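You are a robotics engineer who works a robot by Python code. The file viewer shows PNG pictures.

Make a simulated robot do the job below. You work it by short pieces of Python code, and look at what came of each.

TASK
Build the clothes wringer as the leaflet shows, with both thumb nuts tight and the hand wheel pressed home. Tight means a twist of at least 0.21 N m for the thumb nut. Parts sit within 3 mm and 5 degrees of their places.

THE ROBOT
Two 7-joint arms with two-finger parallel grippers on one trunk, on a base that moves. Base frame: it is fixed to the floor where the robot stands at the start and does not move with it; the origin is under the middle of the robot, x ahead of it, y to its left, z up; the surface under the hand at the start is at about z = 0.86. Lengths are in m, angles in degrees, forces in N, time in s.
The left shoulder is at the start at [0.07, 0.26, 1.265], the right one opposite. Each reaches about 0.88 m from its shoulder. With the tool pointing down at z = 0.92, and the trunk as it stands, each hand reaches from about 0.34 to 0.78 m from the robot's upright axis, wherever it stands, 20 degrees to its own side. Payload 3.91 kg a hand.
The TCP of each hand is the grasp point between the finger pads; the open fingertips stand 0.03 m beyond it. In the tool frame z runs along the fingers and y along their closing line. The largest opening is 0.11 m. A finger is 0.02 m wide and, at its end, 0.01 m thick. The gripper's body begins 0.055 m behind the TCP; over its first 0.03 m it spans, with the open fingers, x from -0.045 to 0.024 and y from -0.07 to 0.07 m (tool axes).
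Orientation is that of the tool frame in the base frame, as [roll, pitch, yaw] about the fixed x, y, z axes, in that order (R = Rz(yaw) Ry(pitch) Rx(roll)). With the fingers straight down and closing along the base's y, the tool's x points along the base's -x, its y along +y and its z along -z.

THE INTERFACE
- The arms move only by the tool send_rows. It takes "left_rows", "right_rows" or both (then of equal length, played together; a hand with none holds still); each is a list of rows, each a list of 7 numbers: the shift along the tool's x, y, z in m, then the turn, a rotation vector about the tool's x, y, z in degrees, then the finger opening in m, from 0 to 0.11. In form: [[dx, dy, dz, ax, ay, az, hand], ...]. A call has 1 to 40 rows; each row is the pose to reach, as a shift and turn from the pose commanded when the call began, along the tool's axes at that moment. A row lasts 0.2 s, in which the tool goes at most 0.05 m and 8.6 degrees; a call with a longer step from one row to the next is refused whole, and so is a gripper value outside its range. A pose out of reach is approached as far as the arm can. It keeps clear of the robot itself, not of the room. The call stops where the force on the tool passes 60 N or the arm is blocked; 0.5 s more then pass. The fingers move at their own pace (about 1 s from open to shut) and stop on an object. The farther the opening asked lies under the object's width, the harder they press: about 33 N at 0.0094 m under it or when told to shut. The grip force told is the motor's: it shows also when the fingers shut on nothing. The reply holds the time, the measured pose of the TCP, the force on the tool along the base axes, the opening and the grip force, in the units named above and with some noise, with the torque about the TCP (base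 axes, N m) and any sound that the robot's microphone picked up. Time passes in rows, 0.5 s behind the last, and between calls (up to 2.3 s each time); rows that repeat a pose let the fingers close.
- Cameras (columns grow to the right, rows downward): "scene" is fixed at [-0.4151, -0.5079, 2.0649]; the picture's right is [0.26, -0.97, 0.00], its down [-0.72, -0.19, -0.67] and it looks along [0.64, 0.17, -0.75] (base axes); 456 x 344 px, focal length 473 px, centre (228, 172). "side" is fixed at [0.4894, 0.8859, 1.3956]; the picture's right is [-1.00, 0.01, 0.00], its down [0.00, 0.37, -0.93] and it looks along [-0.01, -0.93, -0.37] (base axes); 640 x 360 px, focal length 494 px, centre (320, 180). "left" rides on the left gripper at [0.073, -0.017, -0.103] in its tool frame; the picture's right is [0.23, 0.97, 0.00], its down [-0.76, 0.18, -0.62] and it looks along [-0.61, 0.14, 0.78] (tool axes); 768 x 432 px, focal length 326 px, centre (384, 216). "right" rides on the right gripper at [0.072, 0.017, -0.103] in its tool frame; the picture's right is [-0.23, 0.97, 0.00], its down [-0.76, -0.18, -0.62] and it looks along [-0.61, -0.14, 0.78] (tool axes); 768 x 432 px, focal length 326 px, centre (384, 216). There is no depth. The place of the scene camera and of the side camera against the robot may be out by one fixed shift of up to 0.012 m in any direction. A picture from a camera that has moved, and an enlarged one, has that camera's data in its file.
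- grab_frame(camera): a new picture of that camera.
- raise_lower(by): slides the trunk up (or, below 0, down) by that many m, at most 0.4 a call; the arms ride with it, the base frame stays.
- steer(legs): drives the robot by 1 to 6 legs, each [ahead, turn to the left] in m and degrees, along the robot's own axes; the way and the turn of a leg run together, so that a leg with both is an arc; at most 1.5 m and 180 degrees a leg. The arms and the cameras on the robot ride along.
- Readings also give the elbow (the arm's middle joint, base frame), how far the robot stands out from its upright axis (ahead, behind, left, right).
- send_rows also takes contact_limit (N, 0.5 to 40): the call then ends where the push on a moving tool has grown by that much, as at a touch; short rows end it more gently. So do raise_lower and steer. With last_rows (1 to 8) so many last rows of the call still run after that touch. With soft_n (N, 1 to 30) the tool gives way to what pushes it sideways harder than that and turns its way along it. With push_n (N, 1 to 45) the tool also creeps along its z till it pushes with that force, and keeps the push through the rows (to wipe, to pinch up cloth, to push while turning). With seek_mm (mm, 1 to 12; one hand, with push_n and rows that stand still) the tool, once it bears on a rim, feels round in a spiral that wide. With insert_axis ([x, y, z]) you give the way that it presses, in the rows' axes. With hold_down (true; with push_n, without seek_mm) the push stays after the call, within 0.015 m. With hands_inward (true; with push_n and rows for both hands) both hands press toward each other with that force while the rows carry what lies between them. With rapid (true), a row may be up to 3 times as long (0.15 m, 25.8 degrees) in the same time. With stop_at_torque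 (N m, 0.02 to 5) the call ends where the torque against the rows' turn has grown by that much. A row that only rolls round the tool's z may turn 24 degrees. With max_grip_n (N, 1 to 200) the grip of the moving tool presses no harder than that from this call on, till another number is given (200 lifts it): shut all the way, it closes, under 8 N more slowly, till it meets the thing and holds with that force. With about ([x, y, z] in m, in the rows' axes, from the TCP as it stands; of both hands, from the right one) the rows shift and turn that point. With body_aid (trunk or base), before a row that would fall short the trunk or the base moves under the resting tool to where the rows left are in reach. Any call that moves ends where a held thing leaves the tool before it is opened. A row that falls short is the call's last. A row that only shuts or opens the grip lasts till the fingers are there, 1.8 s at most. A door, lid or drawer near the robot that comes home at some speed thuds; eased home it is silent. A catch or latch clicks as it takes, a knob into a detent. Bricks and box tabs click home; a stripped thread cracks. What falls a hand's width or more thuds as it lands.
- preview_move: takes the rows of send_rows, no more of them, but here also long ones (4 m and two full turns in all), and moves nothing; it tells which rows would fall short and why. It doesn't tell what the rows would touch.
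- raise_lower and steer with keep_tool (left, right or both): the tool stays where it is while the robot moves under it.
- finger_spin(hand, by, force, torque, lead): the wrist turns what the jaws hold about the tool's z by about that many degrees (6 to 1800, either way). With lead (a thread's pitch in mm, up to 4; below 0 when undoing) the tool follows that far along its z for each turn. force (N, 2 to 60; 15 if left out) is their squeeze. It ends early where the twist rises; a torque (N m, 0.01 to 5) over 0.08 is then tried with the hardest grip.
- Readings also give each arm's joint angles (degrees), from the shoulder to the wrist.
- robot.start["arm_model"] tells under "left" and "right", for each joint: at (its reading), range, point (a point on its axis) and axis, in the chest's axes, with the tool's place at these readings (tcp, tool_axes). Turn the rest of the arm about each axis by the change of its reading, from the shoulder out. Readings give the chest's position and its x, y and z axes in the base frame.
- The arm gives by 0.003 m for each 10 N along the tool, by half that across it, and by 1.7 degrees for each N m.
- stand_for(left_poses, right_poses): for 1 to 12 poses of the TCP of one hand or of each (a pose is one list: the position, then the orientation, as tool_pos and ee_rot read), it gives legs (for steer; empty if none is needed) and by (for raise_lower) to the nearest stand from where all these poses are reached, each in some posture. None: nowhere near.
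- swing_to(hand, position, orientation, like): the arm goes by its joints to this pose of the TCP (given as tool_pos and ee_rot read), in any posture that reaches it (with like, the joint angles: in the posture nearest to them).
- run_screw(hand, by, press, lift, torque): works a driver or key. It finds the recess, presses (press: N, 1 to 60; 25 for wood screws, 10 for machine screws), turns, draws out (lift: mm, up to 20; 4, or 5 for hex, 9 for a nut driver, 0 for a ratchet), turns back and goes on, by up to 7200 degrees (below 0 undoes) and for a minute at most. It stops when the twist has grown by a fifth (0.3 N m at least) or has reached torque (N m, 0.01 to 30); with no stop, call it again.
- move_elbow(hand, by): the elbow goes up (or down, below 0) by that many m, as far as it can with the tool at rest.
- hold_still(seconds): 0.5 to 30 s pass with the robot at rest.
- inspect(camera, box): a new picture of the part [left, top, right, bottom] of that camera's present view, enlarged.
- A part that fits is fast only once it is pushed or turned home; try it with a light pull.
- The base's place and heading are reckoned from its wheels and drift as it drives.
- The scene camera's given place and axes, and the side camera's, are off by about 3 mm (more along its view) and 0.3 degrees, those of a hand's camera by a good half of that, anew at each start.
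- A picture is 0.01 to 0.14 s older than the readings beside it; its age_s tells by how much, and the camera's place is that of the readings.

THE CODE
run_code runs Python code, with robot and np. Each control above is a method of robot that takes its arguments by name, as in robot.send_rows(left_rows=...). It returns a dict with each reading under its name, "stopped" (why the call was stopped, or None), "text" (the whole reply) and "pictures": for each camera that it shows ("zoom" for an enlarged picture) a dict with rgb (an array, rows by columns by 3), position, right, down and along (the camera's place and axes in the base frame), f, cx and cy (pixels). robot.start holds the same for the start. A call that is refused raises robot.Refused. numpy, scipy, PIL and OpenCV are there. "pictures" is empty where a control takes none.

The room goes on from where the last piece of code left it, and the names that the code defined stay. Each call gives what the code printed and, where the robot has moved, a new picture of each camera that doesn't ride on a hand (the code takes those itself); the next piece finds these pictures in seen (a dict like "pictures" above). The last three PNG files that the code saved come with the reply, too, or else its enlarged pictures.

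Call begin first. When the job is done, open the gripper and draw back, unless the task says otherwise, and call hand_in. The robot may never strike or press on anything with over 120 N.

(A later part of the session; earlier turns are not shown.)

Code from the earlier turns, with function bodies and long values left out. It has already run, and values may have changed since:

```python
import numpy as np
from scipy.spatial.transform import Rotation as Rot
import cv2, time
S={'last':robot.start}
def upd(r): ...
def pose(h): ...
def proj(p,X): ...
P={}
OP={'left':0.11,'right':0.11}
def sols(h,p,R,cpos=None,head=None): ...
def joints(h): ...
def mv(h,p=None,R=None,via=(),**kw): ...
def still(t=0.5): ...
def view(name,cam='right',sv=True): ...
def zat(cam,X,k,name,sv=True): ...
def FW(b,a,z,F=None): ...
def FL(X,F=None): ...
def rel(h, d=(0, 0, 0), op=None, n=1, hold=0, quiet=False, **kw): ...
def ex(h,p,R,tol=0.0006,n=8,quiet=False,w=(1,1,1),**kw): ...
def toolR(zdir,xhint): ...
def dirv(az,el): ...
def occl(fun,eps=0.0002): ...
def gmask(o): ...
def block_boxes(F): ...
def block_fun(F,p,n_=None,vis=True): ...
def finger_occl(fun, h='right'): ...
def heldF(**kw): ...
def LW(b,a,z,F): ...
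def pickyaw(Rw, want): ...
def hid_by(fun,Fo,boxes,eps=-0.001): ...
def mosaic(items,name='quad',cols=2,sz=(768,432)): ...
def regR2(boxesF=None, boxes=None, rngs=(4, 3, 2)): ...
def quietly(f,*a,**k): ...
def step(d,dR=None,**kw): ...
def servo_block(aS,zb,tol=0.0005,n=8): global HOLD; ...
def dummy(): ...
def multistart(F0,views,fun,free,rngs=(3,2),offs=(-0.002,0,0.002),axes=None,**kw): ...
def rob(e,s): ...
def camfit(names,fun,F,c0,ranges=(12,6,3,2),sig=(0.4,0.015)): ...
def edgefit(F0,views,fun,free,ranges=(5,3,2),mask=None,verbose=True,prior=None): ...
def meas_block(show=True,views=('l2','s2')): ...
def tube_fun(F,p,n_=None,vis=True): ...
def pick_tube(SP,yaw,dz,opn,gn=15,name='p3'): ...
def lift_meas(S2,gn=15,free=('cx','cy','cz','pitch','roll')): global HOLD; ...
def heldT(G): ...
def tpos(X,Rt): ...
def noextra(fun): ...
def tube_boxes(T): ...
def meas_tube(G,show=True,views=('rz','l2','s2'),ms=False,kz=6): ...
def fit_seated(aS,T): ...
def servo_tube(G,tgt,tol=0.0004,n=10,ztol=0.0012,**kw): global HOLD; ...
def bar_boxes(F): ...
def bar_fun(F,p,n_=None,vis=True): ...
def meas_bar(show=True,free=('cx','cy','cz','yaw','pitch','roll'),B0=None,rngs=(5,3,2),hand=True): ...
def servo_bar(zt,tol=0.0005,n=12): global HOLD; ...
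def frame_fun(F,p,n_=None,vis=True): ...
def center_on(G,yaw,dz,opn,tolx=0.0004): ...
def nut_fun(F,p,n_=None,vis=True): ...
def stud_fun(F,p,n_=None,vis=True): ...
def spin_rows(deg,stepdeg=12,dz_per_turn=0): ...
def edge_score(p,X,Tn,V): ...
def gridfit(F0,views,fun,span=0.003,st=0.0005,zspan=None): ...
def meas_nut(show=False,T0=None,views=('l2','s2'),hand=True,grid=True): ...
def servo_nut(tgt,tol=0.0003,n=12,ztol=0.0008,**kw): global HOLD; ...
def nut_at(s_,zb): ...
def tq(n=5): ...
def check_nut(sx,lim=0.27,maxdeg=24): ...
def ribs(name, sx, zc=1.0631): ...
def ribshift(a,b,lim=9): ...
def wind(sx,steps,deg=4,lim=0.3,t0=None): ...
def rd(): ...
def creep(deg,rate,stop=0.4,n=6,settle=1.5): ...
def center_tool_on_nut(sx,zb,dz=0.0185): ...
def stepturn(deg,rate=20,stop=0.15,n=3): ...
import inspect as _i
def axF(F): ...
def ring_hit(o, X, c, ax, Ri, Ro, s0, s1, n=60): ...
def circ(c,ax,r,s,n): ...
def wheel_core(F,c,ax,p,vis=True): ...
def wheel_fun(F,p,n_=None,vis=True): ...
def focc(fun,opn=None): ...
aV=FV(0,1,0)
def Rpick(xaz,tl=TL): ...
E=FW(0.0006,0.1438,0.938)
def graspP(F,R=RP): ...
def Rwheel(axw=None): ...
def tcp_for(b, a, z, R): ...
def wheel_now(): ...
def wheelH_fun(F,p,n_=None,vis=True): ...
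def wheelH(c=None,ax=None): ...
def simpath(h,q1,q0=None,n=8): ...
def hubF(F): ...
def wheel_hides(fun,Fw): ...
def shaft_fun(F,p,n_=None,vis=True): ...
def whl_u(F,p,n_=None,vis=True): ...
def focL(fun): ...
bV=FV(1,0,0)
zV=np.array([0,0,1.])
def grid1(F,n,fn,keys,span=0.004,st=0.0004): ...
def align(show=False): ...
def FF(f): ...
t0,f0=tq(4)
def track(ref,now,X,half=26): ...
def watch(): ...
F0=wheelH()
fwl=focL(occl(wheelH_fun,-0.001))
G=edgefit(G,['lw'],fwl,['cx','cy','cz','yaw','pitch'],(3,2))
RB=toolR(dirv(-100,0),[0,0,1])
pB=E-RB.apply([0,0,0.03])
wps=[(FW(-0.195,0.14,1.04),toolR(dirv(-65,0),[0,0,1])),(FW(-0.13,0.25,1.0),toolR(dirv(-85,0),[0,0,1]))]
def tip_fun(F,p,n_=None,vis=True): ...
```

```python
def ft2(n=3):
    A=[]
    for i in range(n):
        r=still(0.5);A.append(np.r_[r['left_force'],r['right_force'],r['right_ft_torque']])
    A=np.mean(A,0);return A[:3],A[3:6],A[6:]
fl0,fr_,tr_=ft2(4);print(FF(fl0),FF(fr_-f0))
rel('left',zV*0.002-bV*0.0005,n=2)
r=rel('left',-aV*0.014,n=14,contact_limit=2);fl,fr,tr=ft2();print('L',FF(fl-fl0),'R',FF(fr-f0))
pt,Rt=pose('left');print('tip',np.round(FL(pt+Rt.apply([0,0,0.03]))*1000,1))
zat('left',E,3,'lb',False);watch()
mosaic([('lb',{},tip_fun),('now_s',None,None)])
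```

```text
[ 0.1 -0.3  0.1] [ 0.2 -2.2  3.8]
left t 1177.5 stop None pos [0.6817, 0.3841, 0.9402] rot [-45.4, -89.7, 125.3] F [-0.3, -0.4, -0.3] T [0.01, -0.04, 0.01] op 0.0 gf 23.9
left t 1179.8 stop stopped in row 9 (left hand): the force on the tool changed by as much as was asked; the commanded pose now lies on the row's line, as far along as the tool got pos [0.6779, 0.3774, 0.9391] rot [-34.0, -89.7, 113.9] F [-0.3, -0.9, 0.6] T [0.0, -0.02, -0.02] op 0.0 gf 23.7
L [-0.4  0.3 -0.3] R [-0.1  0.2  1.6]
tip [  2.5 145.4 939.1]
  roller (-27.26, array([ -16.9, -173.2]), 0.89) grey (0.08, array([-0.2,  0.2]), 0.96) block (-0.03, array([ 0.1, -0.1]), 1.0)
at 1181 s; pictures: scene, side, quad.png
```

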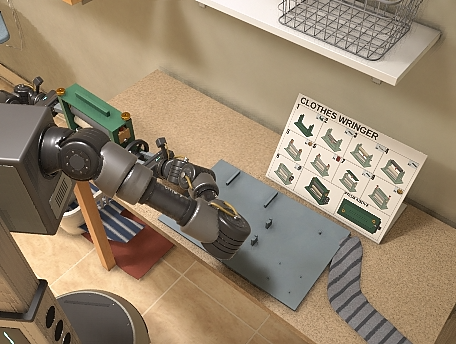

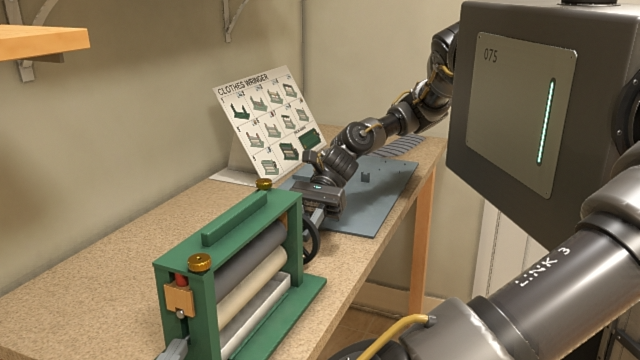

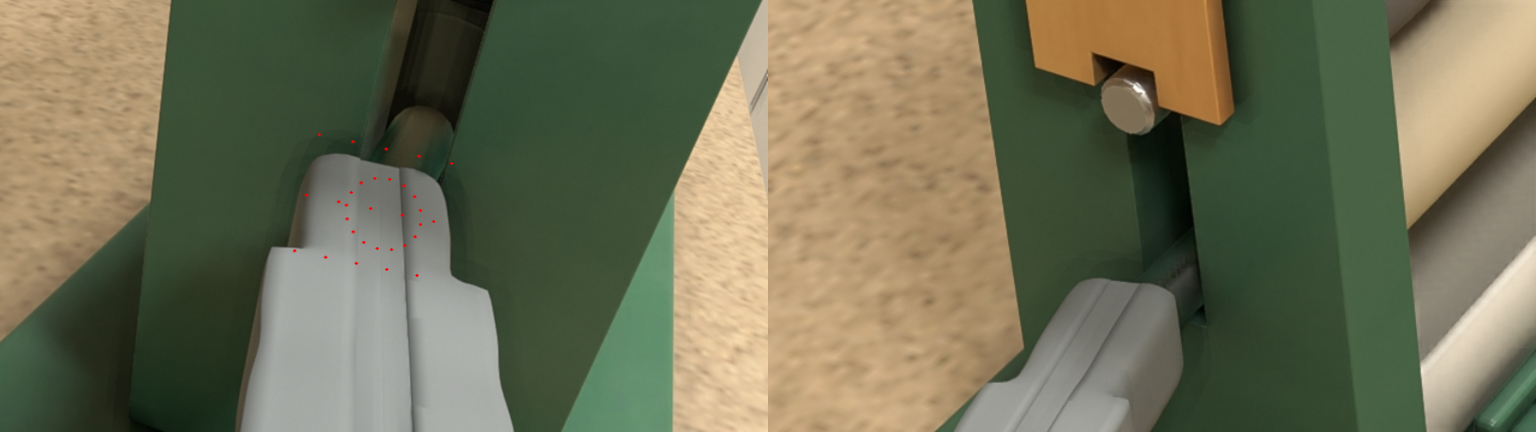

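```python
zat('side',E,6,'ref_s2',False);TIPX=E+aV*0.004+zV*0.006-bV*0.002
def watch2():
    zat('side',E,6,'now_s',False)
    return 'tip',track('ref_s2','now_s',TIPX,30)[:2],'grey',track('ref_s2','now_s',FW(-0.0007,0.1438,0.9855),20)[0],'frame',track('ref_s2','now_s',FW(-0.021,0.143,0.988),20)[0]
KN=('time_s','left_','right_','right joints','trunk','robot x','stands','chest','stops so far')
def extra(r):return [l for l in r['text'].split('\n') if not l.startswith(KN)]
def duo(dl,dr,n=2,**kw):
    Rl=pose('left')[1];Rr=pose('right')[1]
    L=[[*map(float,Rl.inv().apply(dl)*(i+1)/n),0,0,0,OP['left']] for i in range(n)];Rw=[[*map(float,Rr.inv().apply(dr)*(i+1)/n),0,0,0,OP['right']] for i in range(n)]
    return upd(robot.send_rows(left_rows=L,right_rows=Rw,**kw))
def stat():
    ex_=[];A=[]
    for i in range(2):
        r=still(0.5);A.append(np.r_[r['left_force'],r['right_force'],r['right_ft_torque']]);ex_+=extra(r)
    A=np.mean(A,0);fl,fr=A[:3]-fl0,A[3:6]-f0;c,ax=wheel_now();pt,Rt=pose('left')
    print('L',FF(fl),'R',FF(fr),'T',np.round(A[6:]-t0,2),'hub',np.round(FL(c-ax*0.04)*1000,1),'tip',np.round(FL(pt+Rt.apply([0,0,0.03]))*1000,1),watch2(),ex_)
    return fl,fr
fl,fr=stat()
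for tgtF in(4,7,10):
    nl=fl@aV;nr=-fr@aV
    dl=-aV*np.clip((tgtF-nl)*0.00025,-0.001,0.001);dr=aV*np.clip((tgtF-nr)*0.00025,-0.001,0.001)+(fr-aV*(fr@aV))*0.0001
    r=duo(dl,dr);print(tgtF,r['stopped'],extra(r));fl,fr=stat()
```

```text
L [0.6 0.5 0.1] R [-0.3  0.   1.5] T [ 0.18 -0.11 -0.15] hub [   0.4 -164.   939.2] tip [  2.6 145.4 939.1] ('tip', (0.0, array([0.1, 0.1])), 'grey', -0.0, 'frame', 0.0) []
4 None ["left joints allow a turn about the tool's z of: [90.0, -310.0]"]
L [0.2 2.9 0.6] R [-1.1 -3.5  2.9] T [-0.05  0.03  0.23] hub [   0.4 -164.   939.2] tip [  2.4 145.1 939.2] ('tip', (-0.27, array([ 0.8, -0.8])), 'grey', 0.01, 'frame', 0.0) []
7 None ["left joints allow a turn about the tool's z of: [90.0, -310.0]"]
L [1.  3.5 0.4] R [-0.5 -3.4  1.4] T [ 0.05 -0.02  0.12] hub [   0.4 -164.   939.2] tip [  2.4 145.1 939.2] ('tip', (-0.3, array([ 0.9, -0.8])), 'grey', 0.01, 'frame', 0.0) []
10 None ["left joints allow a turn about the tool's z of: [90.0, -310.0]"]
L [0.5 5.6 0.1] R [ 0.2 -5.9 -0.1] T [ 0.08 -0.05  0.16] hub [   0.5 -164.   939.1] tip [  2.6 144.8 939.2] ('tip', (-0.55, array([ 1.6, -1.6])), 'grey', 0.02, 'frame', -0.0) []
at 1187 s; pictures: scene, side, 2193_zoom.png, 2198_zoom.png, 2203_zoom.png
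```

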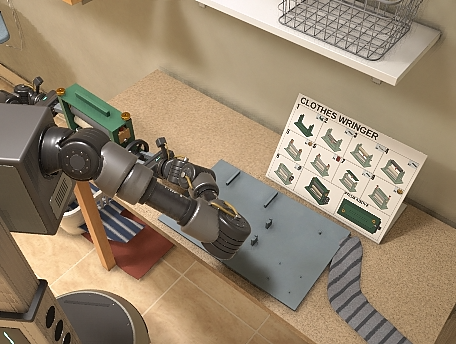

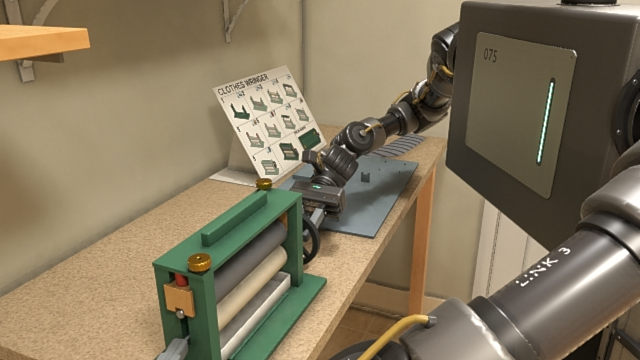

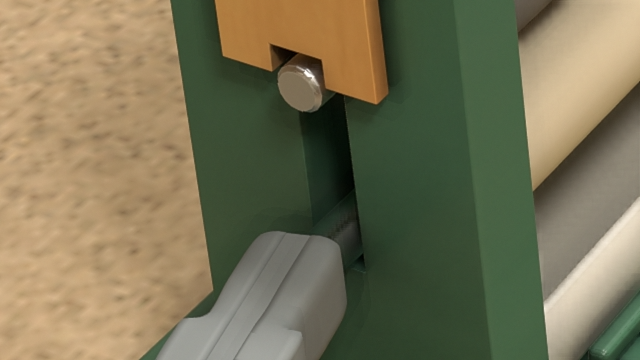

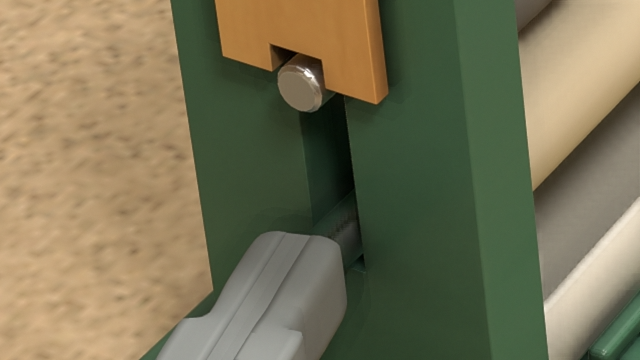

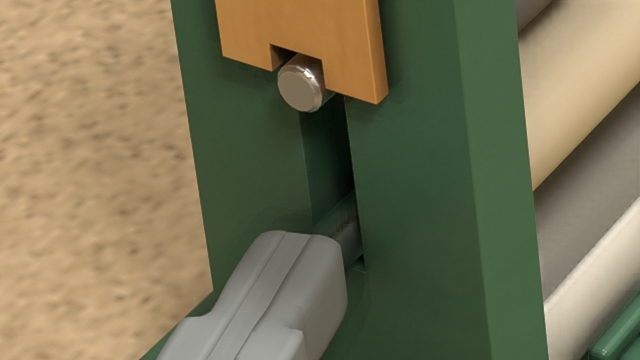

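```python
KN=KN+('left joints',)
def tipa():
    pt,Rt=pose('left');return FL(pt+Rt.apply([0,0,0.03]))[1]
def squeeze(Fmax,stp=0.0011,nmax=10,tip0=0.1445):
    global fl,fr
    for i in range(nmax):
        nl=fl@aV;nr=-fr@aV
        if min(nl,nr)>Fmax:break
        bias=np.clip((tipa()-tip0)*0.4+(nr-nl)*0.00008,-0.0007,0.0007)
        dl=-aV*(stp+bias);dr=aV*(stp-bias)+(fr-aV*(fr@aV))*0.0001
        r=duo(dl,dr);e=extra(r)
        if r['stopped'] or e:print(r['stopped'],e)
        fl,fr=stat()
        if e or r['stopped']:break
squeeze(18,nmax=7)
```

```text
L [-0.8  7.8 -0.1] R [ 0.6 -9.2  0.8] T [-0.04  0.    0.26] hub [   0.4 -164.   939.1] tip [  3.5 145.8 940. ] ('tip', (-0.78, array([ 2.1, -2.3])), 'grey', 0.02, 'frame', -0.0) []
L [ 0.2 11.  -2.5] R [ -1.3 -12.2   0.4] T [ 0.22 -0.1   0.  ] hub [  -0.6 -163.5  940.9] tip [  3.4 145.6 940. ] ('tip', (-0.87, array([ 2.3, -2.7])), 'grey', 0.09, 'frame', -0.0) []
L [ 0.1 12.9 -0. ] R [ -0.6 -15.1  -0.1] T [ 0.2  -0.09  0.02] hub [  -0.6 -163.6  940.8] tip [  3.5 145.7 940. ] ('tip', (-0.9, array([ 2.4, -2.7])), 'grey', 0.05, 'frame', -0.0) []
L [ 0.6 16.  -0.8] R [ -3.  -18.    1.3] T [0.05 0.02 0.02] hub [  -0.6 -163.5  940.7] tip [  3.5 145.7 940. ] ('tip', (-0.93, array([ 2.6, -2.6])), 'grey', 0.08, 'frame', 0.0) []
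L [ 1.6 17.7 -0.1] R [ -1.  -19.2   1.5] T [-0.09  0.06  0.27] hub [  -0.4 -163.5  940.8] tip [  3.4 145.7 940. ] ('tip', (-0.95, array([ 2.8, -2.6])), 'grey', 0.08, 'frame', 0.0) []
L [ 1.  21.2 -1.6] R [ -1.5 -21.1   1.2] T [ 0.16 -0.04  0.04] hub [  -0.4 -163.5  940.7] tip [  3.4 145.7 940. ] ('tip', (-1.0, array([ 2.9, -2.8])), 'grey', 0.08, 'frame', -0.0) []
at 1197 s; pictures: scene, side, 2224_zoom.png, 2229_zoom.png, 2234_zoom.png
```

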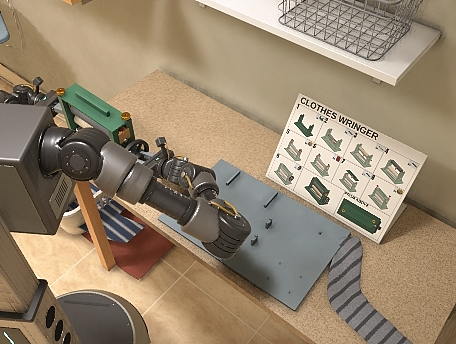

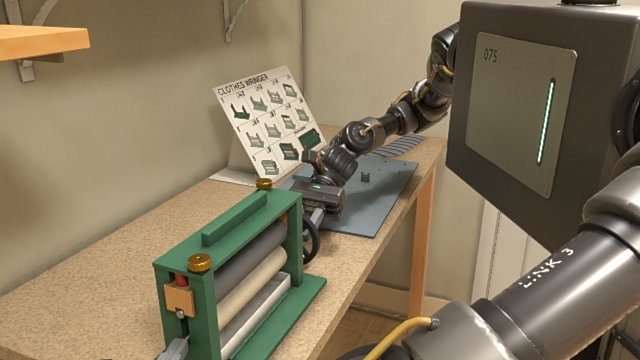

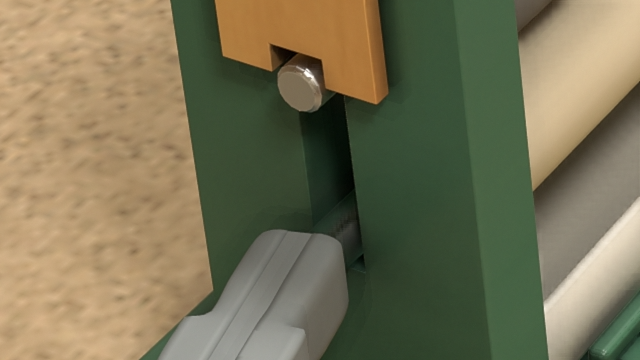

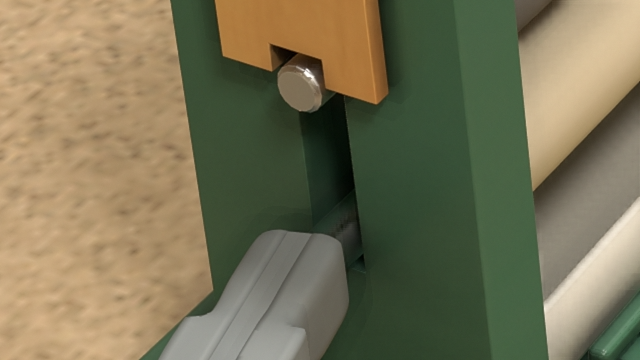

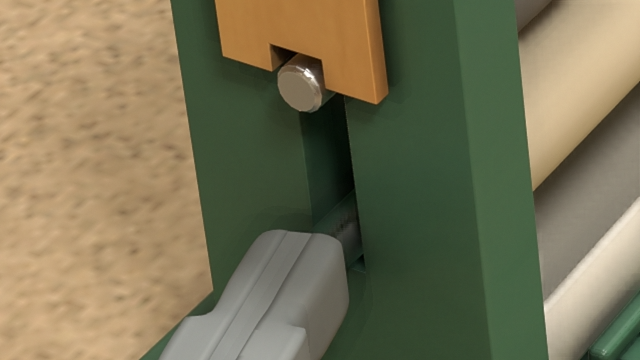

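```python
c,ax=wheel_now();zat('right',c-ax*0.033,2.6,'rp0',False)
squeeze(34,nmax=7,tip0=0.1456)
c,ax=wheel_now();zat('right',c-ax*0.033,2.6,'rp1',False)
mosaic([('rp0',None,None),('rp1',None,None)])
```

```text
L [-0.4 24.1 -1.3] R [  1.5 -21.6   1.4] T [0.02 0.01 0.11] hub [  -0.5 -163.5  940.7] tip [  3.4 145.7 939.9] ('tip', (-1.03, array([ 3. , -2.8])), 'grey', 0.06, 'frame', -0.0) []
L [ 0.4 26.8 -2.6] R [  1.2 -25.8   2.1] T [0.04 0.01 0.12] hub [  -0.4 -163.5  940.8] tip [  3.9 144.9 940. ] ('tip', (-1.06, array([ 3.1, -2.9])), 'grey', 0.06, 'frame', -0.0) []
L [-0.7 28.   0.9] R [  0.8 -29.6  -0.3] T [ 0.01 -0.02  0.1 ] hub [  -0.4 -163.5  940.6] tip [  3.9 144.9 940. ] ('tip', (-1.05, array([ 3.1, -2.9])), 'grey', 0.08, 'frame', 0.0) []
L [ 2.9 31.  -1.9] R [ -2.5 -35.9   0.7] T [-0.06  0.06  0.08] hub [  -0.4 -163.4  940.6] tip [  3.7 144.9 940.1] ('tip', (-1.16, array([ 3.8, -2.8])), 'grey', 0.08, 'frame', 0.0) []
L [ 1.3 33.1 -2.2] R [ -0.1 -37.8   0.8] T [-0.11  0.09  0.1 ] hub [  -0.4 -163.3  940.6] tip [  3.7 144.9 940.1] ('tip', (-1.16, array([ 3.8, -2.8])), 'grey', 0.1, 'frame', -0.0) []
L [ 1.6 36.5 -0.7] R [  0.5 -41.7   1.3] T [-0.2   0.12  0.1 ] hub [  -0.5 -163.1  940.3] tip [  3.7 144.9 940. ] ('tip', (-1.16, array([ 3.8, -2.7])), 'grey', 0.12, 'frame', -0.0) []
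at 1206 s; pictures: scene, side, quad.png
```

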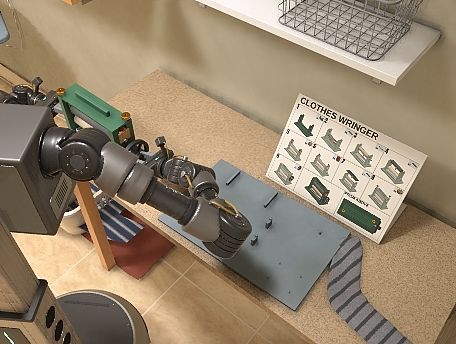

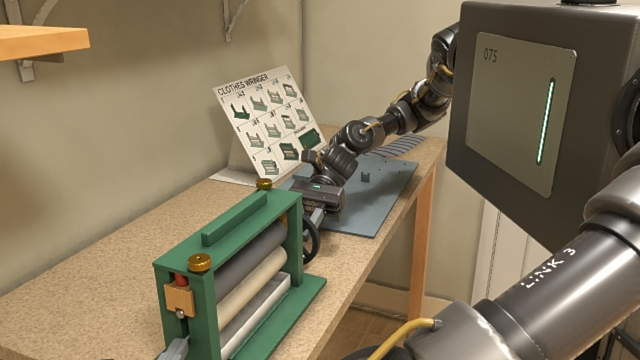

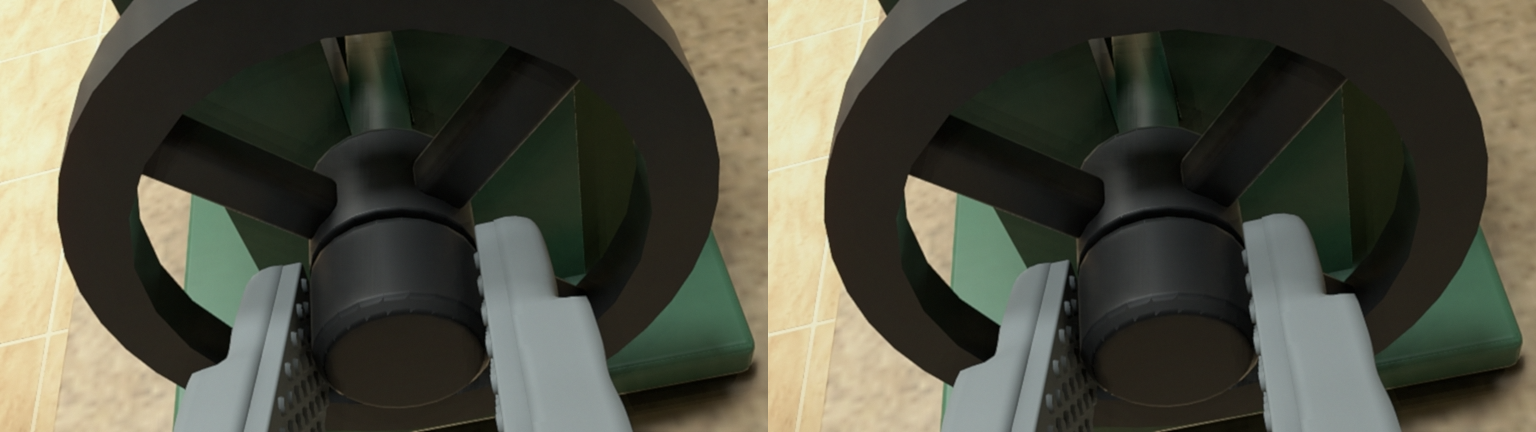

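```python
for i in range(10):
    nl=fl@aV;nr=-fr@aV
    if max(nl,nr)<1.5:break
    dl=aV*np.clip(nl*0.00028,0,0.003);dr=-aV*np.clip(nr*0.00028,0,0.003+(nr-nl)*0.0001)+(fr-aV*(fr@aV))*0.0001
    r=duo(dl,dr,n=3);e=extra(r)
    if r['stopped'] or e:print(r['stopped'],e)
    fl,fr=stat()
rel('left',aV*0.022,n=4);fl,fr=stat();watch()
```

```text
L [-0.4 29.1 -2. ] R [ -0.4 -30.4   1.3] T [-0.22  0.16  0.04] hub [  -0.4 -163.1  940.3] tip [  3.6 144.9 940. ] ('tip', (-1.06, array([ 3.4, -2.6])), 'grey', 0.15, 'frame', -0.0) []
L [ 1.1 22.5 -1.7] R [  1.4 -21.3   0.6] T [-0.28  0.17  0.1 ] hub [  -0.5 -163.1  940.3] tip [  3.7 144.9 940. ] ('tip', (-1.01, array([ 3.3, -2.4])), 'grey', 0.15, 'frame', -0.0) []
L [ 0.3 16.4  1.4] R [ -0.3 -11.   -3.8] T [-0.26  0.15  0.07] hub [  -0.5 -163.1  940.3] tip [  3.7 145.  940. ] ('tip', (-0.94, array([ 3.1, -2.2])), 'grey', 0.13, 'frame', -0.0) []
L [-1.7 11.3  2.1] R [ 1.  -3.  -1.9] T [-0.3   0.18  0.08] hub [  -0.4 -163.2  940.4] tip [  3.7 145.  940. ] ('tip', (-0.91, array([ 3. , -2.1])), 'grey', 0.07, 'frame', -0.0) []
L [-1.6  6.5  0.5] R [ 0.8 -2.3 -2.6] T [-0.31  0.19  0.06] hub [  -0.3 -163.3  940.4] tip [  3.6 145.1 940. ] ('tip', (-0.77, array([ 2.6, -1.7])), 'grey', 0.04, 'frame', 0.0) []
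L [-0.9  3.8 -1.2] R [-1.5 -1.  -1.5] T [-0.27  0.16  0.04] hub [  -0.4 -163.2  940.5] tip [  3.6 145.3 940. ] ('tip', (-0.55, array([ 2.1, -1.1])), 'grey', 0.01, 'frame', 0.0) []
L [-0.5  3.1  0.8] R [ 1.5  0.8 -0.9] T [-0.27  0.13  0.06] hub [  -0.5 -163.2  940.7] tip [  2.2 145.3 938.4] ('tip', (-0.43, array([ 1.9, -0.5])), 'grey', -0.01, 'frame', 0.0) []
L [-0.3  1.   0. ] R [-1.1  0.6 -0.6] T [-0.28  0.15  0.02] hub [  -0.3 -163.2  940.9] tip [  2.5 145.6 938.1] ('tip', (0.02, array([0.7, 0.9])), 'grey', 0.09, 'frame', 0.0) []
left t 1221.7 stop None pos [0.6877, 0.3978, 0.9407] rot [43.3, -89.7, 36.8] F [0.0, -0.1, 0.5] T [0.02, 0.0, 0.03] op 0.0 gf 23.8
L [-0.2  0.2  0.5] R [-2.   0.1 -0.6] T [-0.3   0.13  0.03] hub [  -0.4 -163.3  940.9] tip [  2.7 168.8 940.7] ('tip', (22.55, array([-66.3,  61.5])), 'grey', 0.06, 'frame', 0.01) []
  roller (0.03, array([-0.1,  0.1]), 0.98) grey (0.17, array([-1. , -0.1]), 0.97) block (-0.02, array([ 0.1, -0. ]), 1.0)
at 1223 s; pictures: scene, side, 2310_zoom.png, 2315_zoom.png, 2317_zoom.png
```

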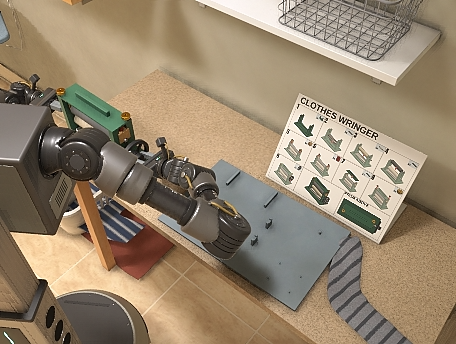

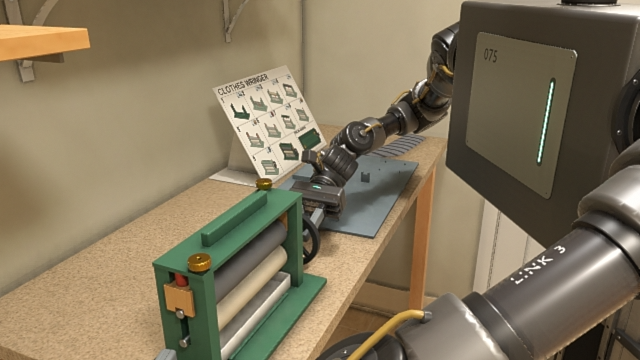

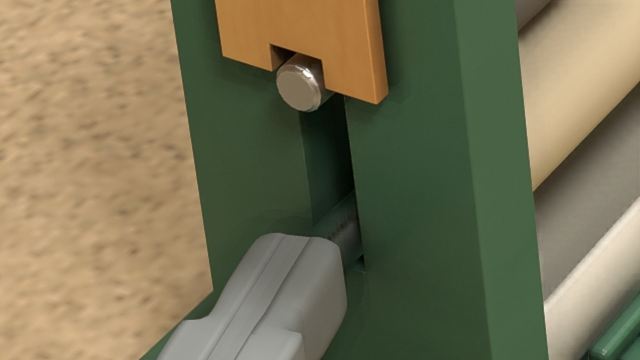

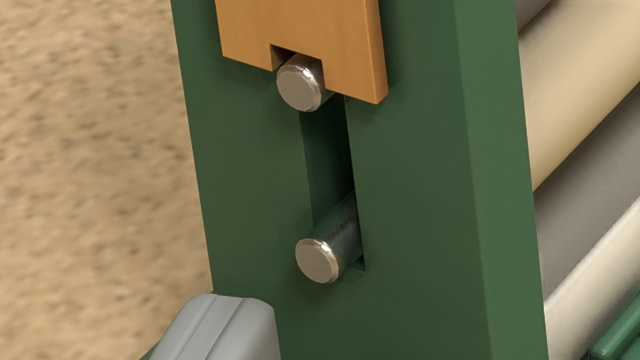

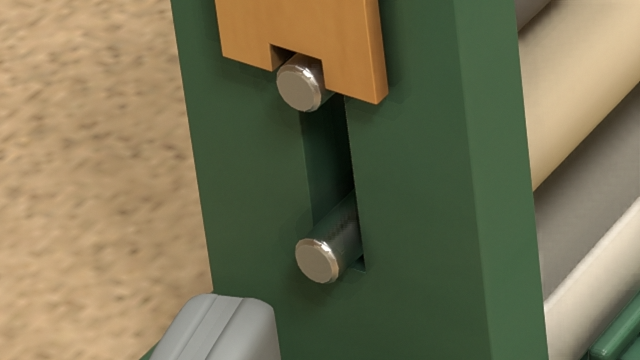

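```python
def rstat(n=3):
    t,f=tq(n);c,ax=wheel_now();print('F',FF(f-f0),'T(b,a,z)',np.round([(t-t0)@bV,(t-t0)@aV,(t-t0)[2]],2),'hub',np.round(FL(c-ax*0.04)*1000,1),end=' ');watch();return t-t0,f-f0
def relax(n=4):
    for i in range(n):
        t,f=rstat()
        if np.linalg.norm(t)<0.07 and np.linalg.norm(f)<1.5:break
        step(f*0.0001,Rot.from_rotvec(np.radians(t*1.3)))
relax(5)
for i in range(5):
    r=rel('right',-aV*0.0008,n=2,quiet=True);print(extra(r),end='');t,f=rstat()
    if f@aV>5:break
```

```text
F [-1.3  0.  -1. ] T(b,a,z) [-0.31 -0.02  0.02] hub [  -0.4 -163.3  940.9]   roller (0.03, array([-0. ,  0.1]), 0.98) grey (0.16, array([-1. , -0.1]), 0.97) block (-0.02, array([ 0.1, -0. ]), 1.0)
F [ 0.4  1.7 -1.5] T(b,a,z) [-0.12 -0.   -0.03] hub [  -0.5 -163.4  940.9]   roller (-0.0, array([0.1, 0.1]), 0.98) grey (0.06, array([-0.2,  0.2]), 0.98) block (-0.02, array([ 0.1, -0. ]), 1.0)
F [1.2 2.2 2.9] T(b,a,z) [-0.02  0.01 -0.12] hub [  -0.7 -163.4  940.9]   roller (-0.01, array([0.1, 0. ]), 0.98) grey (0.05, array([-0.1,  0.1]), 0.98) block (-0.03, array([ 0.1, -0. ]), 1.0)
F [-0.5  0.3  2. ] T(b,a,z) [ 0.06 -0.   -0.02] hub [  -0.4 -163.4  941. ]   roller (-0.01, array([0.1, 0. ]), 0.98) grey (0.05, array([-0.2,  0.1]), 0.98) block (-0.03, array([ 0.1, -0. ]), 1.0)
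F [-0.6  0.  -2.9] T(b,a,z) [ 0.01 -0.02 -0.02] hub [  -0.2 -163.4  940.9]   roller (-0.02, array([ 0.1, -0. ]), 0.98) grey (0.04, array([-0.1,  0.1]), 0.98) block (-0.03, array([ 0.1, -0. ]), 1.0)
[]F [2.3 3.1 1.8] T(b,a,z) [-0.01  0.01  0.05] hub [  -0.4 -163.4  941. ]   roller (-0.04, array([ 0.1, -0.1]), 0.99) grey (0.01, array([-0.1, -0. ]), 0.98) block (-0.03, array([ 0.1, -0.1]), 1.0)
[]F [1.7 4.8 1.5] T(b,a,z) [ 0.12 -0.02 -0.06] hub [  -0.8 -163.5  941.1]   roller (-0.14, array([ 0.4, -0.4]), 0.97) grey (-0.01, array([-0.1, -0.2]), 0.97) block (-0.03, array([ 0.1, -0.1]), 1.0)
['heard: pop']F [-0.5 -0.1 -0. ] T(b,a,z) [ 0.01 -0.02  0.01] hub [  -0.6 -165.5  940.8]   roller (-0.16, array([ 0.4, -0.5]), 0.96) grey (-0.01, array([-0.1, -0.2]), 0.97) block (-0.03, array([ 0.1, -0.1]), 1.0)
[]F [-1.9  0.6  0.8] T(b,a,z) [0.01 0.02 0.05] hub [  -0.2 -167.   941.6]   roller (-0.08, array([-0.1, -0.5]), 0.96) grey (0.05, array([-0.9, -0.7]), 0.96) block (-0.03, array([ 0.1, -0.1]), 1.0)
[]F [-1.5  0.6  0.7] T(b,a,z) [ 0.05 -0.01  0.02] hub [  -0.1 -167.9  939.9]   roller (-0.07, array([-0.1, -0.5]), 0.96) grey (0.01, array([-0.2, -0.2]), 0.97) block (-0.03, array([ 0.1, -0.1]), 1.0)
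at 1245 s; pictures: scene, side, 2366_zoom.png, 2372_zoom.png, 2378_zoom.png
```

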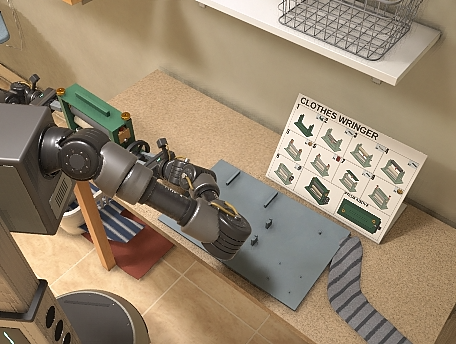

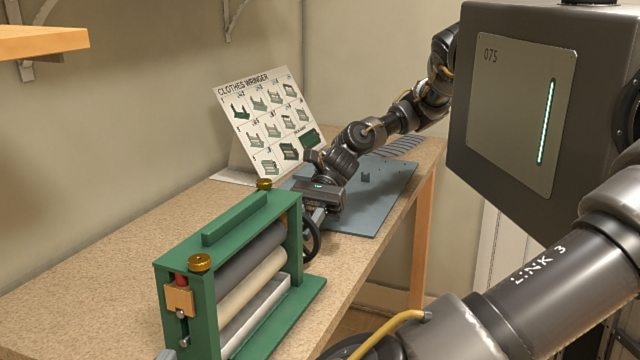

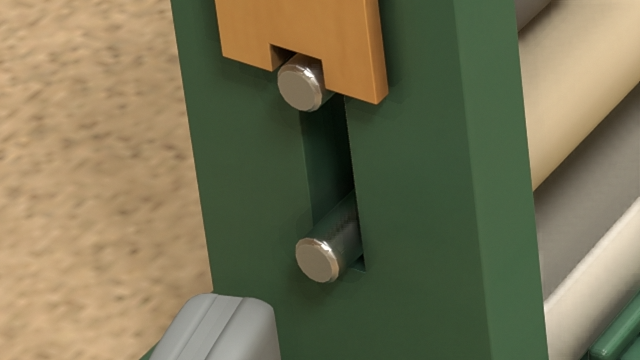

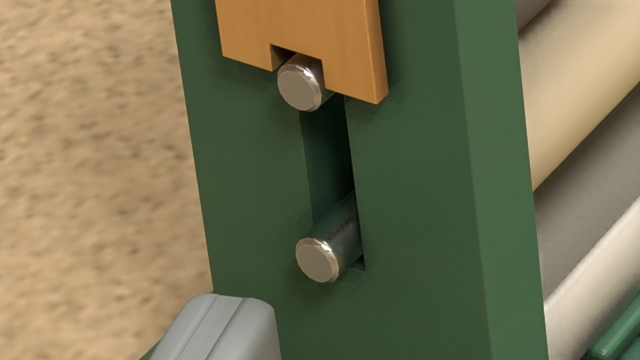

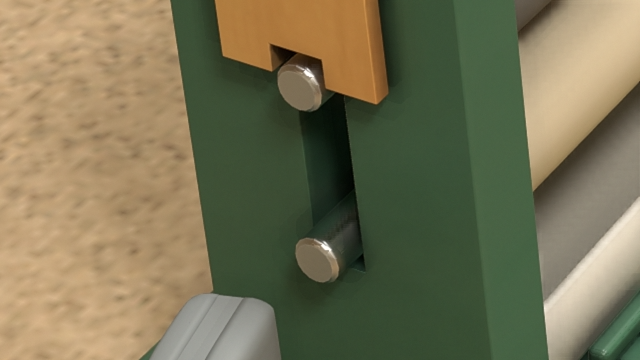

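```python
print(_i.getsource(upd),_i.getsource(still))
_upd0=upd;HEARD=[]
def upd(r):
    for l in r['text'].split('\n'):
        if 'heard' in l:HEARD.append((r.get('time_s'),l));print('   ***',r.get('time_s'),l)
    return _upd0(r)
for i in range(12):
    r=rel('right',aV*0.0008,n=2,quiet=True);t,f=rstat(2)
    if HEARD or -f@aV>4.5:break
```

```text
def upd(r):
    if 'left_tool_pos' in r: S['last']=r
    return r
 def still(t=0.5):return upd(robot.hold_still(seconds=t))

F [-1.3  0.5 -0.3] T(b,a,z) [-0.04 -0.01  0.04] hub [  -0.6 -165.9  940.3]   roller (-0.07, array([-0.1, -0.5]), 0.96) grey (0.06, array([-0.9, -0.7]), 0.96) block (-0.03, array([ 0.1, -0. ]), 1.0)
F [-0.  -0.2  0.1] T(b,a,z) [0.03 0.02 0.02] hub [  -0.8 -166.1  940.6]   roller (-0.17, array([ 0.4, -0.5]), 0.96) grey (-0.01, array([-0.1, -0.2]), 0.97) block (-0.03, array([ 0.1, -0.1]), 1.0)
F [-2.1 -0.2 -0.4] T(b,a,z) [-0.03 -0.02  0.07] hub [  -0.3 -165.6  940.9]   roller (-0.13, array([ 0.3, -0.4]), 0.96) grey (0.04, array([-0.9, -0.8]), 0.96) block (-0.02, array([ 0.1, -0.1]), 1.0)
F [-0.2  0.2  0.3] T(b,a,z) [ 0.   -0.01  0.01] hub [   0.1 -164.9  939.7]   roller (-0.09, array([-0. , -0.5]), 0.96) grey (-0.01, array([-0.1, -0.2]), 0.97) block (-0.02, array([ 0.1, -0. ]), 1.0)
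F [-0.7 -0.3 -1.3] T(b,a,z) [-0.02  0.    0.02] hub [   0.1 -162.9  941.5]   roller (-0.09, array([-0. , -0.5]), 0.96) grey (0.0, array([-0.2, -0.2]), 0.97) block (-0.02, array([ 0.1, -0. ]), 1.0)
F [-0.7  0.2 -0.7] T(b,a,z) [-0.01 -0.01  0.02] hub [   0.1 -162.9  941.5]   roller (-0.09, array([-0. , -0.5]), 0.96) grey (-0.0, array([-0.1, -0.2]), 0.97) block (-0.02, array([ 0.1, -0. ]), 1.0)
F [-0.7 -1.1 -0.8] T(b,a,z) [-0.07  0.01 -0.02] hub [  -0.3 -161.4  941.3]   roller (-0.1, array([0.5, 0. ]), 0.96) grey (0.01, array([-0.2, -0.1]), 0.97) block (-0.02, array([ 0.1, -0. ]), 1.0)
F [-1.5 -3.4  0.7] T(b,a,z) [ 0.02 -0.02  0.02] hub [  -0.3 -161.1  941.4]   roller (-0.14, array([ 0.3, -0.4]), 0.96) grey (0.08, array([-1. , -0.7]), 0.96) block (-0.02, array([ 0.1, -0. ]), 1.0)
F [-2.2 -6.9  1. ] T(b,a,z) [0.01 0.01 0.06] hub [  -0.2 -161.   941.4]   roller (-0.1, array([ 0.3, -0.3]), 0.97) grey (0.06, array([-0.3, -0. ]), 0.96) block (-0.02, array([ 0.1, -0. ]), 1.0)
at 1259 s; pictures: scene, side, 2414_zoom.png, 2419_zoom.png, 2424_zoom.png
```

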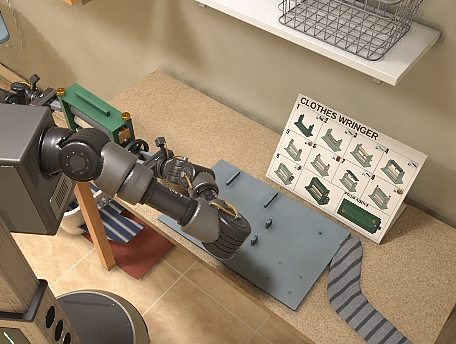

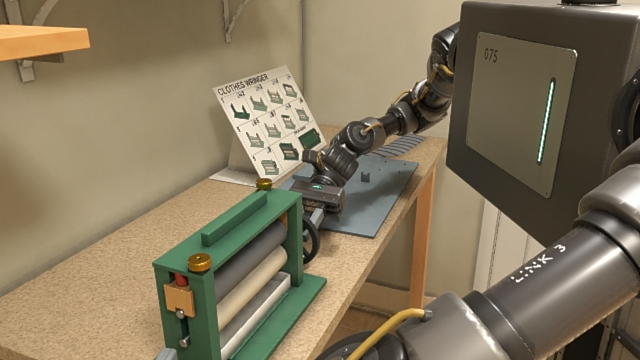

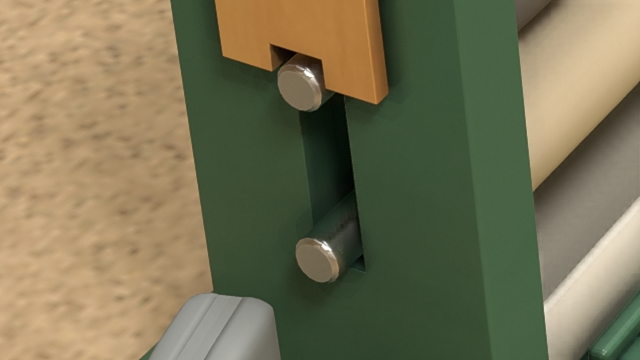

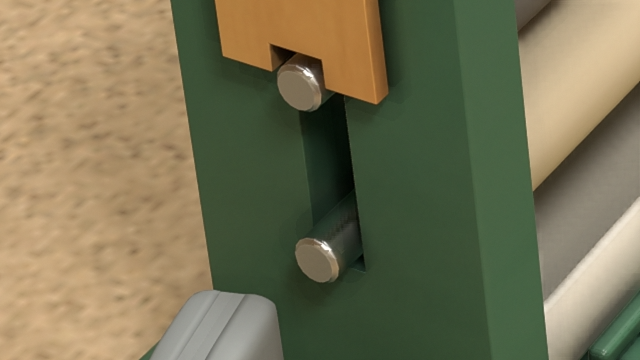

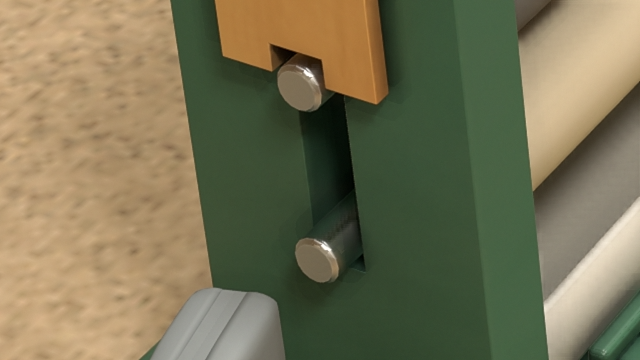

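```python
c,ax=wheel_now();zat('right',c-ax*0.033,2.6,'rp2',False)
pt,Rt=pose('left');tip=FL(pt+Rt.apply([0,0,0.03]));print(tip)
ex('left',FW(0.0028,0.152,0.9395)-RB.apply([0,0,0.03]),RB,n=2,contact_limit=2)
r=rel('left',-aV*0.012,n=12,contact_limit=2);fl,fr=stat()
squeeze(14,stp=0.0009,nmax=8,tip0=0.1450)
print(HEARD)
c,ax=wheel_now();zat('right',c-ax*0.033,2.6,'rp3',False)
mosaic([('rp1',None,None),('rp3',None,None)])
```

```text
[0.003  0.1667 0.9393]
left t 1261.5 stop None pos [0.6813, 0.383, 0.9394] rot [79.6, -89.8, 0.4] F [0.0, 0.4, -0.6] T [0.01, 0.0, 0.03] op 0.0 gf 24.0
   err mm [ 0.21 -0.32 -0.1 ]
left t 1263.6 stop stopped in row 8 (left hand): the force on the tool changed by as much as was asked; the commanded pose now lies on the row's line, as far along as the tool got pos [0.6782, 0.3781, 0.9402] rot [71.4, -89.8, 8.6] F [0.0, 0.2, 0.2] T [-0.01, 0.01, -0.03] op 0.0 gf 24.1
L [-0.5  0.6 -0.2] R [ 0.1 -3.2  0.9] T [ 0.01 -0.02 -0.02] hub [  -0.  -161.   941.3] tip [  2.4 146.1 940.1] ('tip', (-0.46, array([ 0. , -2.6])), 'grey', -0.01, 'frame', -0.0) []
L [-0.1  3.3  0.5] R [-0.4 -4.  -0.2] T [-0.05  0.02  0.01] hub [  -0.1 -161.   941.1] tip [  3.1 146.7 940.5] ('tip', (-0.78, array([ 0.3, -4.3])), 'grey', 0.06, 'frame', -0.0) []
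L [ 1.4  4.9 -0. ] R [-0.7 -4.5 -0.1] T [-0.02  0.02  0.02] hub [  -0.1 -161.   941.1] tip [  3.1 146.6 940.5] ('tip', (-0.89, array([ 0.6, -4.5])), 'grey', 0.03, 'frame', -0.0) []
L [0.5 5.5 0.4] R [-0.8 -5.3  0.3] T [-0.03  0.04  0.  ] hub [  -0.1 -161.   941.2] tip [  3.2 146.5 940.5] ('tip', (-1.04, array([ 1., -5.])), 'grey', 0.03, 'frame', -0.0) []
L [ 2.5  9.  -0. ] R [-0.4 -6.3  1.2] T [-0.02 -0.    0.01] hub [   0.1 -161.   941.2] tip [  3.1 146.1 940.6] ('tip', (-1.39, array([ 2. , -5.9])), 'grey', -0.05, 'frame', -0.0) []
L [ 1.4 10.2  1.1] R [-1.2 -9.2  0.2] T [-0.01  0.    0.04] hub [   0.1 -161.   941. ] tip [  3.2 146.2 940.6] ('tip', (-1.48, array([ 2.3, -6.1])), 'grey', -0.04, 'frame', -0.0) []
L [-0.2 12.7  0.6] R [ -0.3 -10.5  -0.2] T [-0.05  0.02  0.04] hub [  -0. -161.  941.] tip [  2.9 146.  940.5] ('tip', (-1.51, array([ 2.4, -6.2])), 'grey', -0.03, 'frame', -0.0) []
L [-0.7 14.6  0.7] R [ -0.5 -12.1   0.5] T [-0.05  0.01  0.01] hub [  -0. -161.  941.] tip [  3.1 146.  940.5] ('tip', (-1.54, array([ 2.6, -6.2])), 'grey', -0.07, 'frame', -0.0) []
L [ 1.3 15.1  0.4] R [ -0.1 -14.4   0.8] T [-0.05  0.03 -0.03] hub [  -0.2 -160.9  941. ] tip [  2.9 146.  940.5] ('tip', (-1.59, array([ 2.8, -6.2])), 'grey', -0.08, 'frame', -0.0) []
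[]
at 1277 s; pictures: scene, side, quad.png
```

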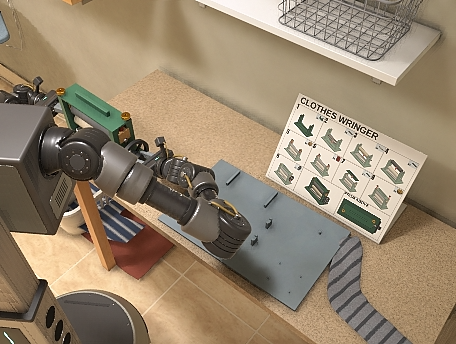

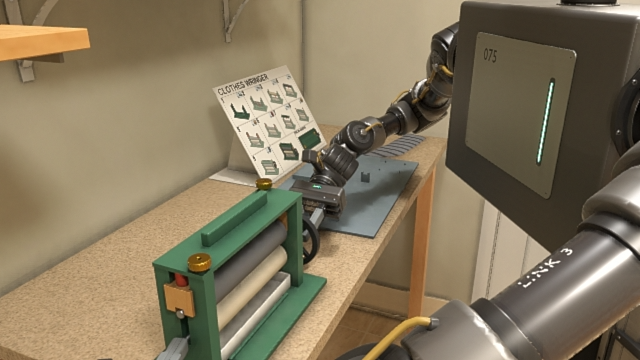

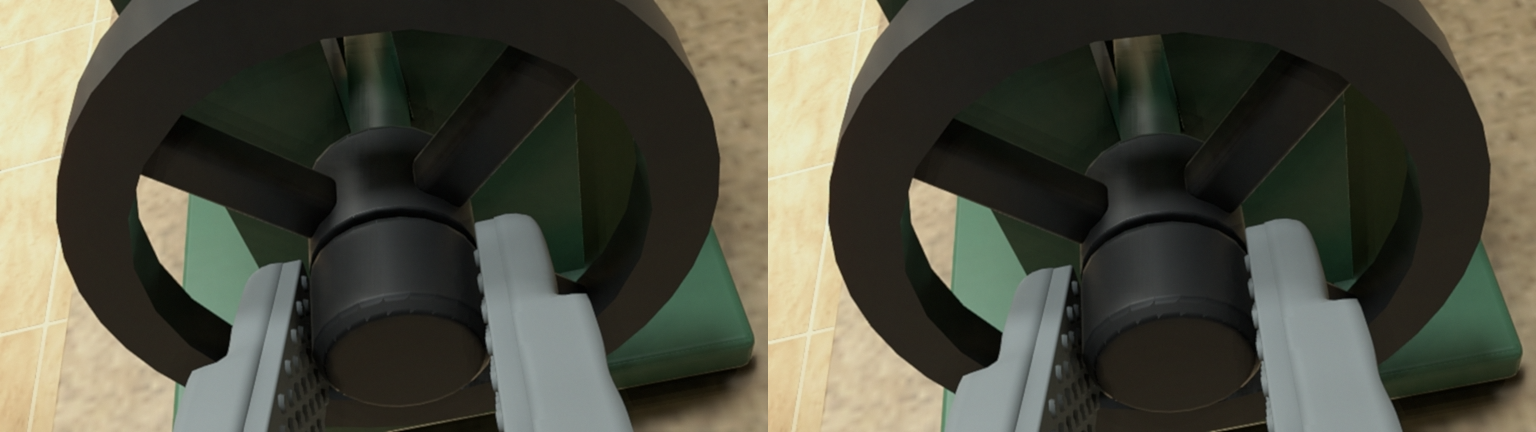

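```python
squeeze(32,stp=0.0012,nmax=9,tip0=0.1459)
print(HEARD)
c,ax=wheel_now();zat('right',c-ax*0.033,2.6,'rp4',False)
mosaic([('rp3',None,None),('rp4',None,None)])
```

```text
L [ 1.  19.7  2.8] R [ -0.1 -17.6   0.5] T [-0.09  0.03 -0.02] hub [   0. -161.  941.] tip [  3.  145.9 940.5] ('tip', (-1.62, array([ 3. , -6.3])), 'grey', -0.1, 'frame', -0.0) []
L [ 1.2 19.9  2.2] R [ -0.8 -19.7   0.8] T [-0.05  0.04  0.01] hub [  -0.1 -160.9  941. ] tip [  3.  145.9 940.5] ('tip', (-1.64, array([ 3.1, -6.3])), 'grey', -0.09, 'frame', -0.0) []
L [ 2.5 23.1 -0.7] R [ -0.  -26.5   2. ] T [-0.09  0.04 -0.01] hub [  -0.1 -160.9  940.9] tip [  3.  146.  940.4] ('tip', (-1.7, array([ 3.2, -6.5])), 'grey', -0.07, 'frame', -0.01) []
L [ 0.3 27.7 -0.8] R [ -1.9 -29.8   1.8] T [-0.1   0.04  0.04] hub [  -0.1 -160.8  940.9] tip [  2.9 146.  940.4] ('tip', (-1.71, array([ 3.2, -6.5])), 'grey', -0.05, 'frame', -0.0) []
L [ 0.4 27.4 -0.5] R [ -0.8 -31.9   2.1] T [-0.1   0.04  0.02] hub [  -0.  -160.8  940.9] tip [  2.9 146.  940.4] ('tip', (-1.7, array([ 3.2, -6.5])), 'grey', -0.03, 'frame', -0.01) []
L [ 2.2 31.2 -0.6] R [  0.2 -34.3   1.2] T [-0.13  0.04  0.01] hub [  -0.2 -160.8  940.8] tip [  3.9 144.7 940.3] ('tip', (-1.75, array([ 3.6, -6.4])), 'grey', -0.03, 'frame', -0.0) []
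L [-0.  33.3 -0.6] R [ -0.  -37.6   1.4] T [-0.18  0.07  0.01] hub [  -0.2 -162.4  940. ] tip [  3.8 144.7 940.4] ('tip', (-1.76, array([ 3.6, -6.4])), 'grey', -0.01, 'frame', -0.01) []
[]
at 1288 s; pictures: scene, side, quad.png
```

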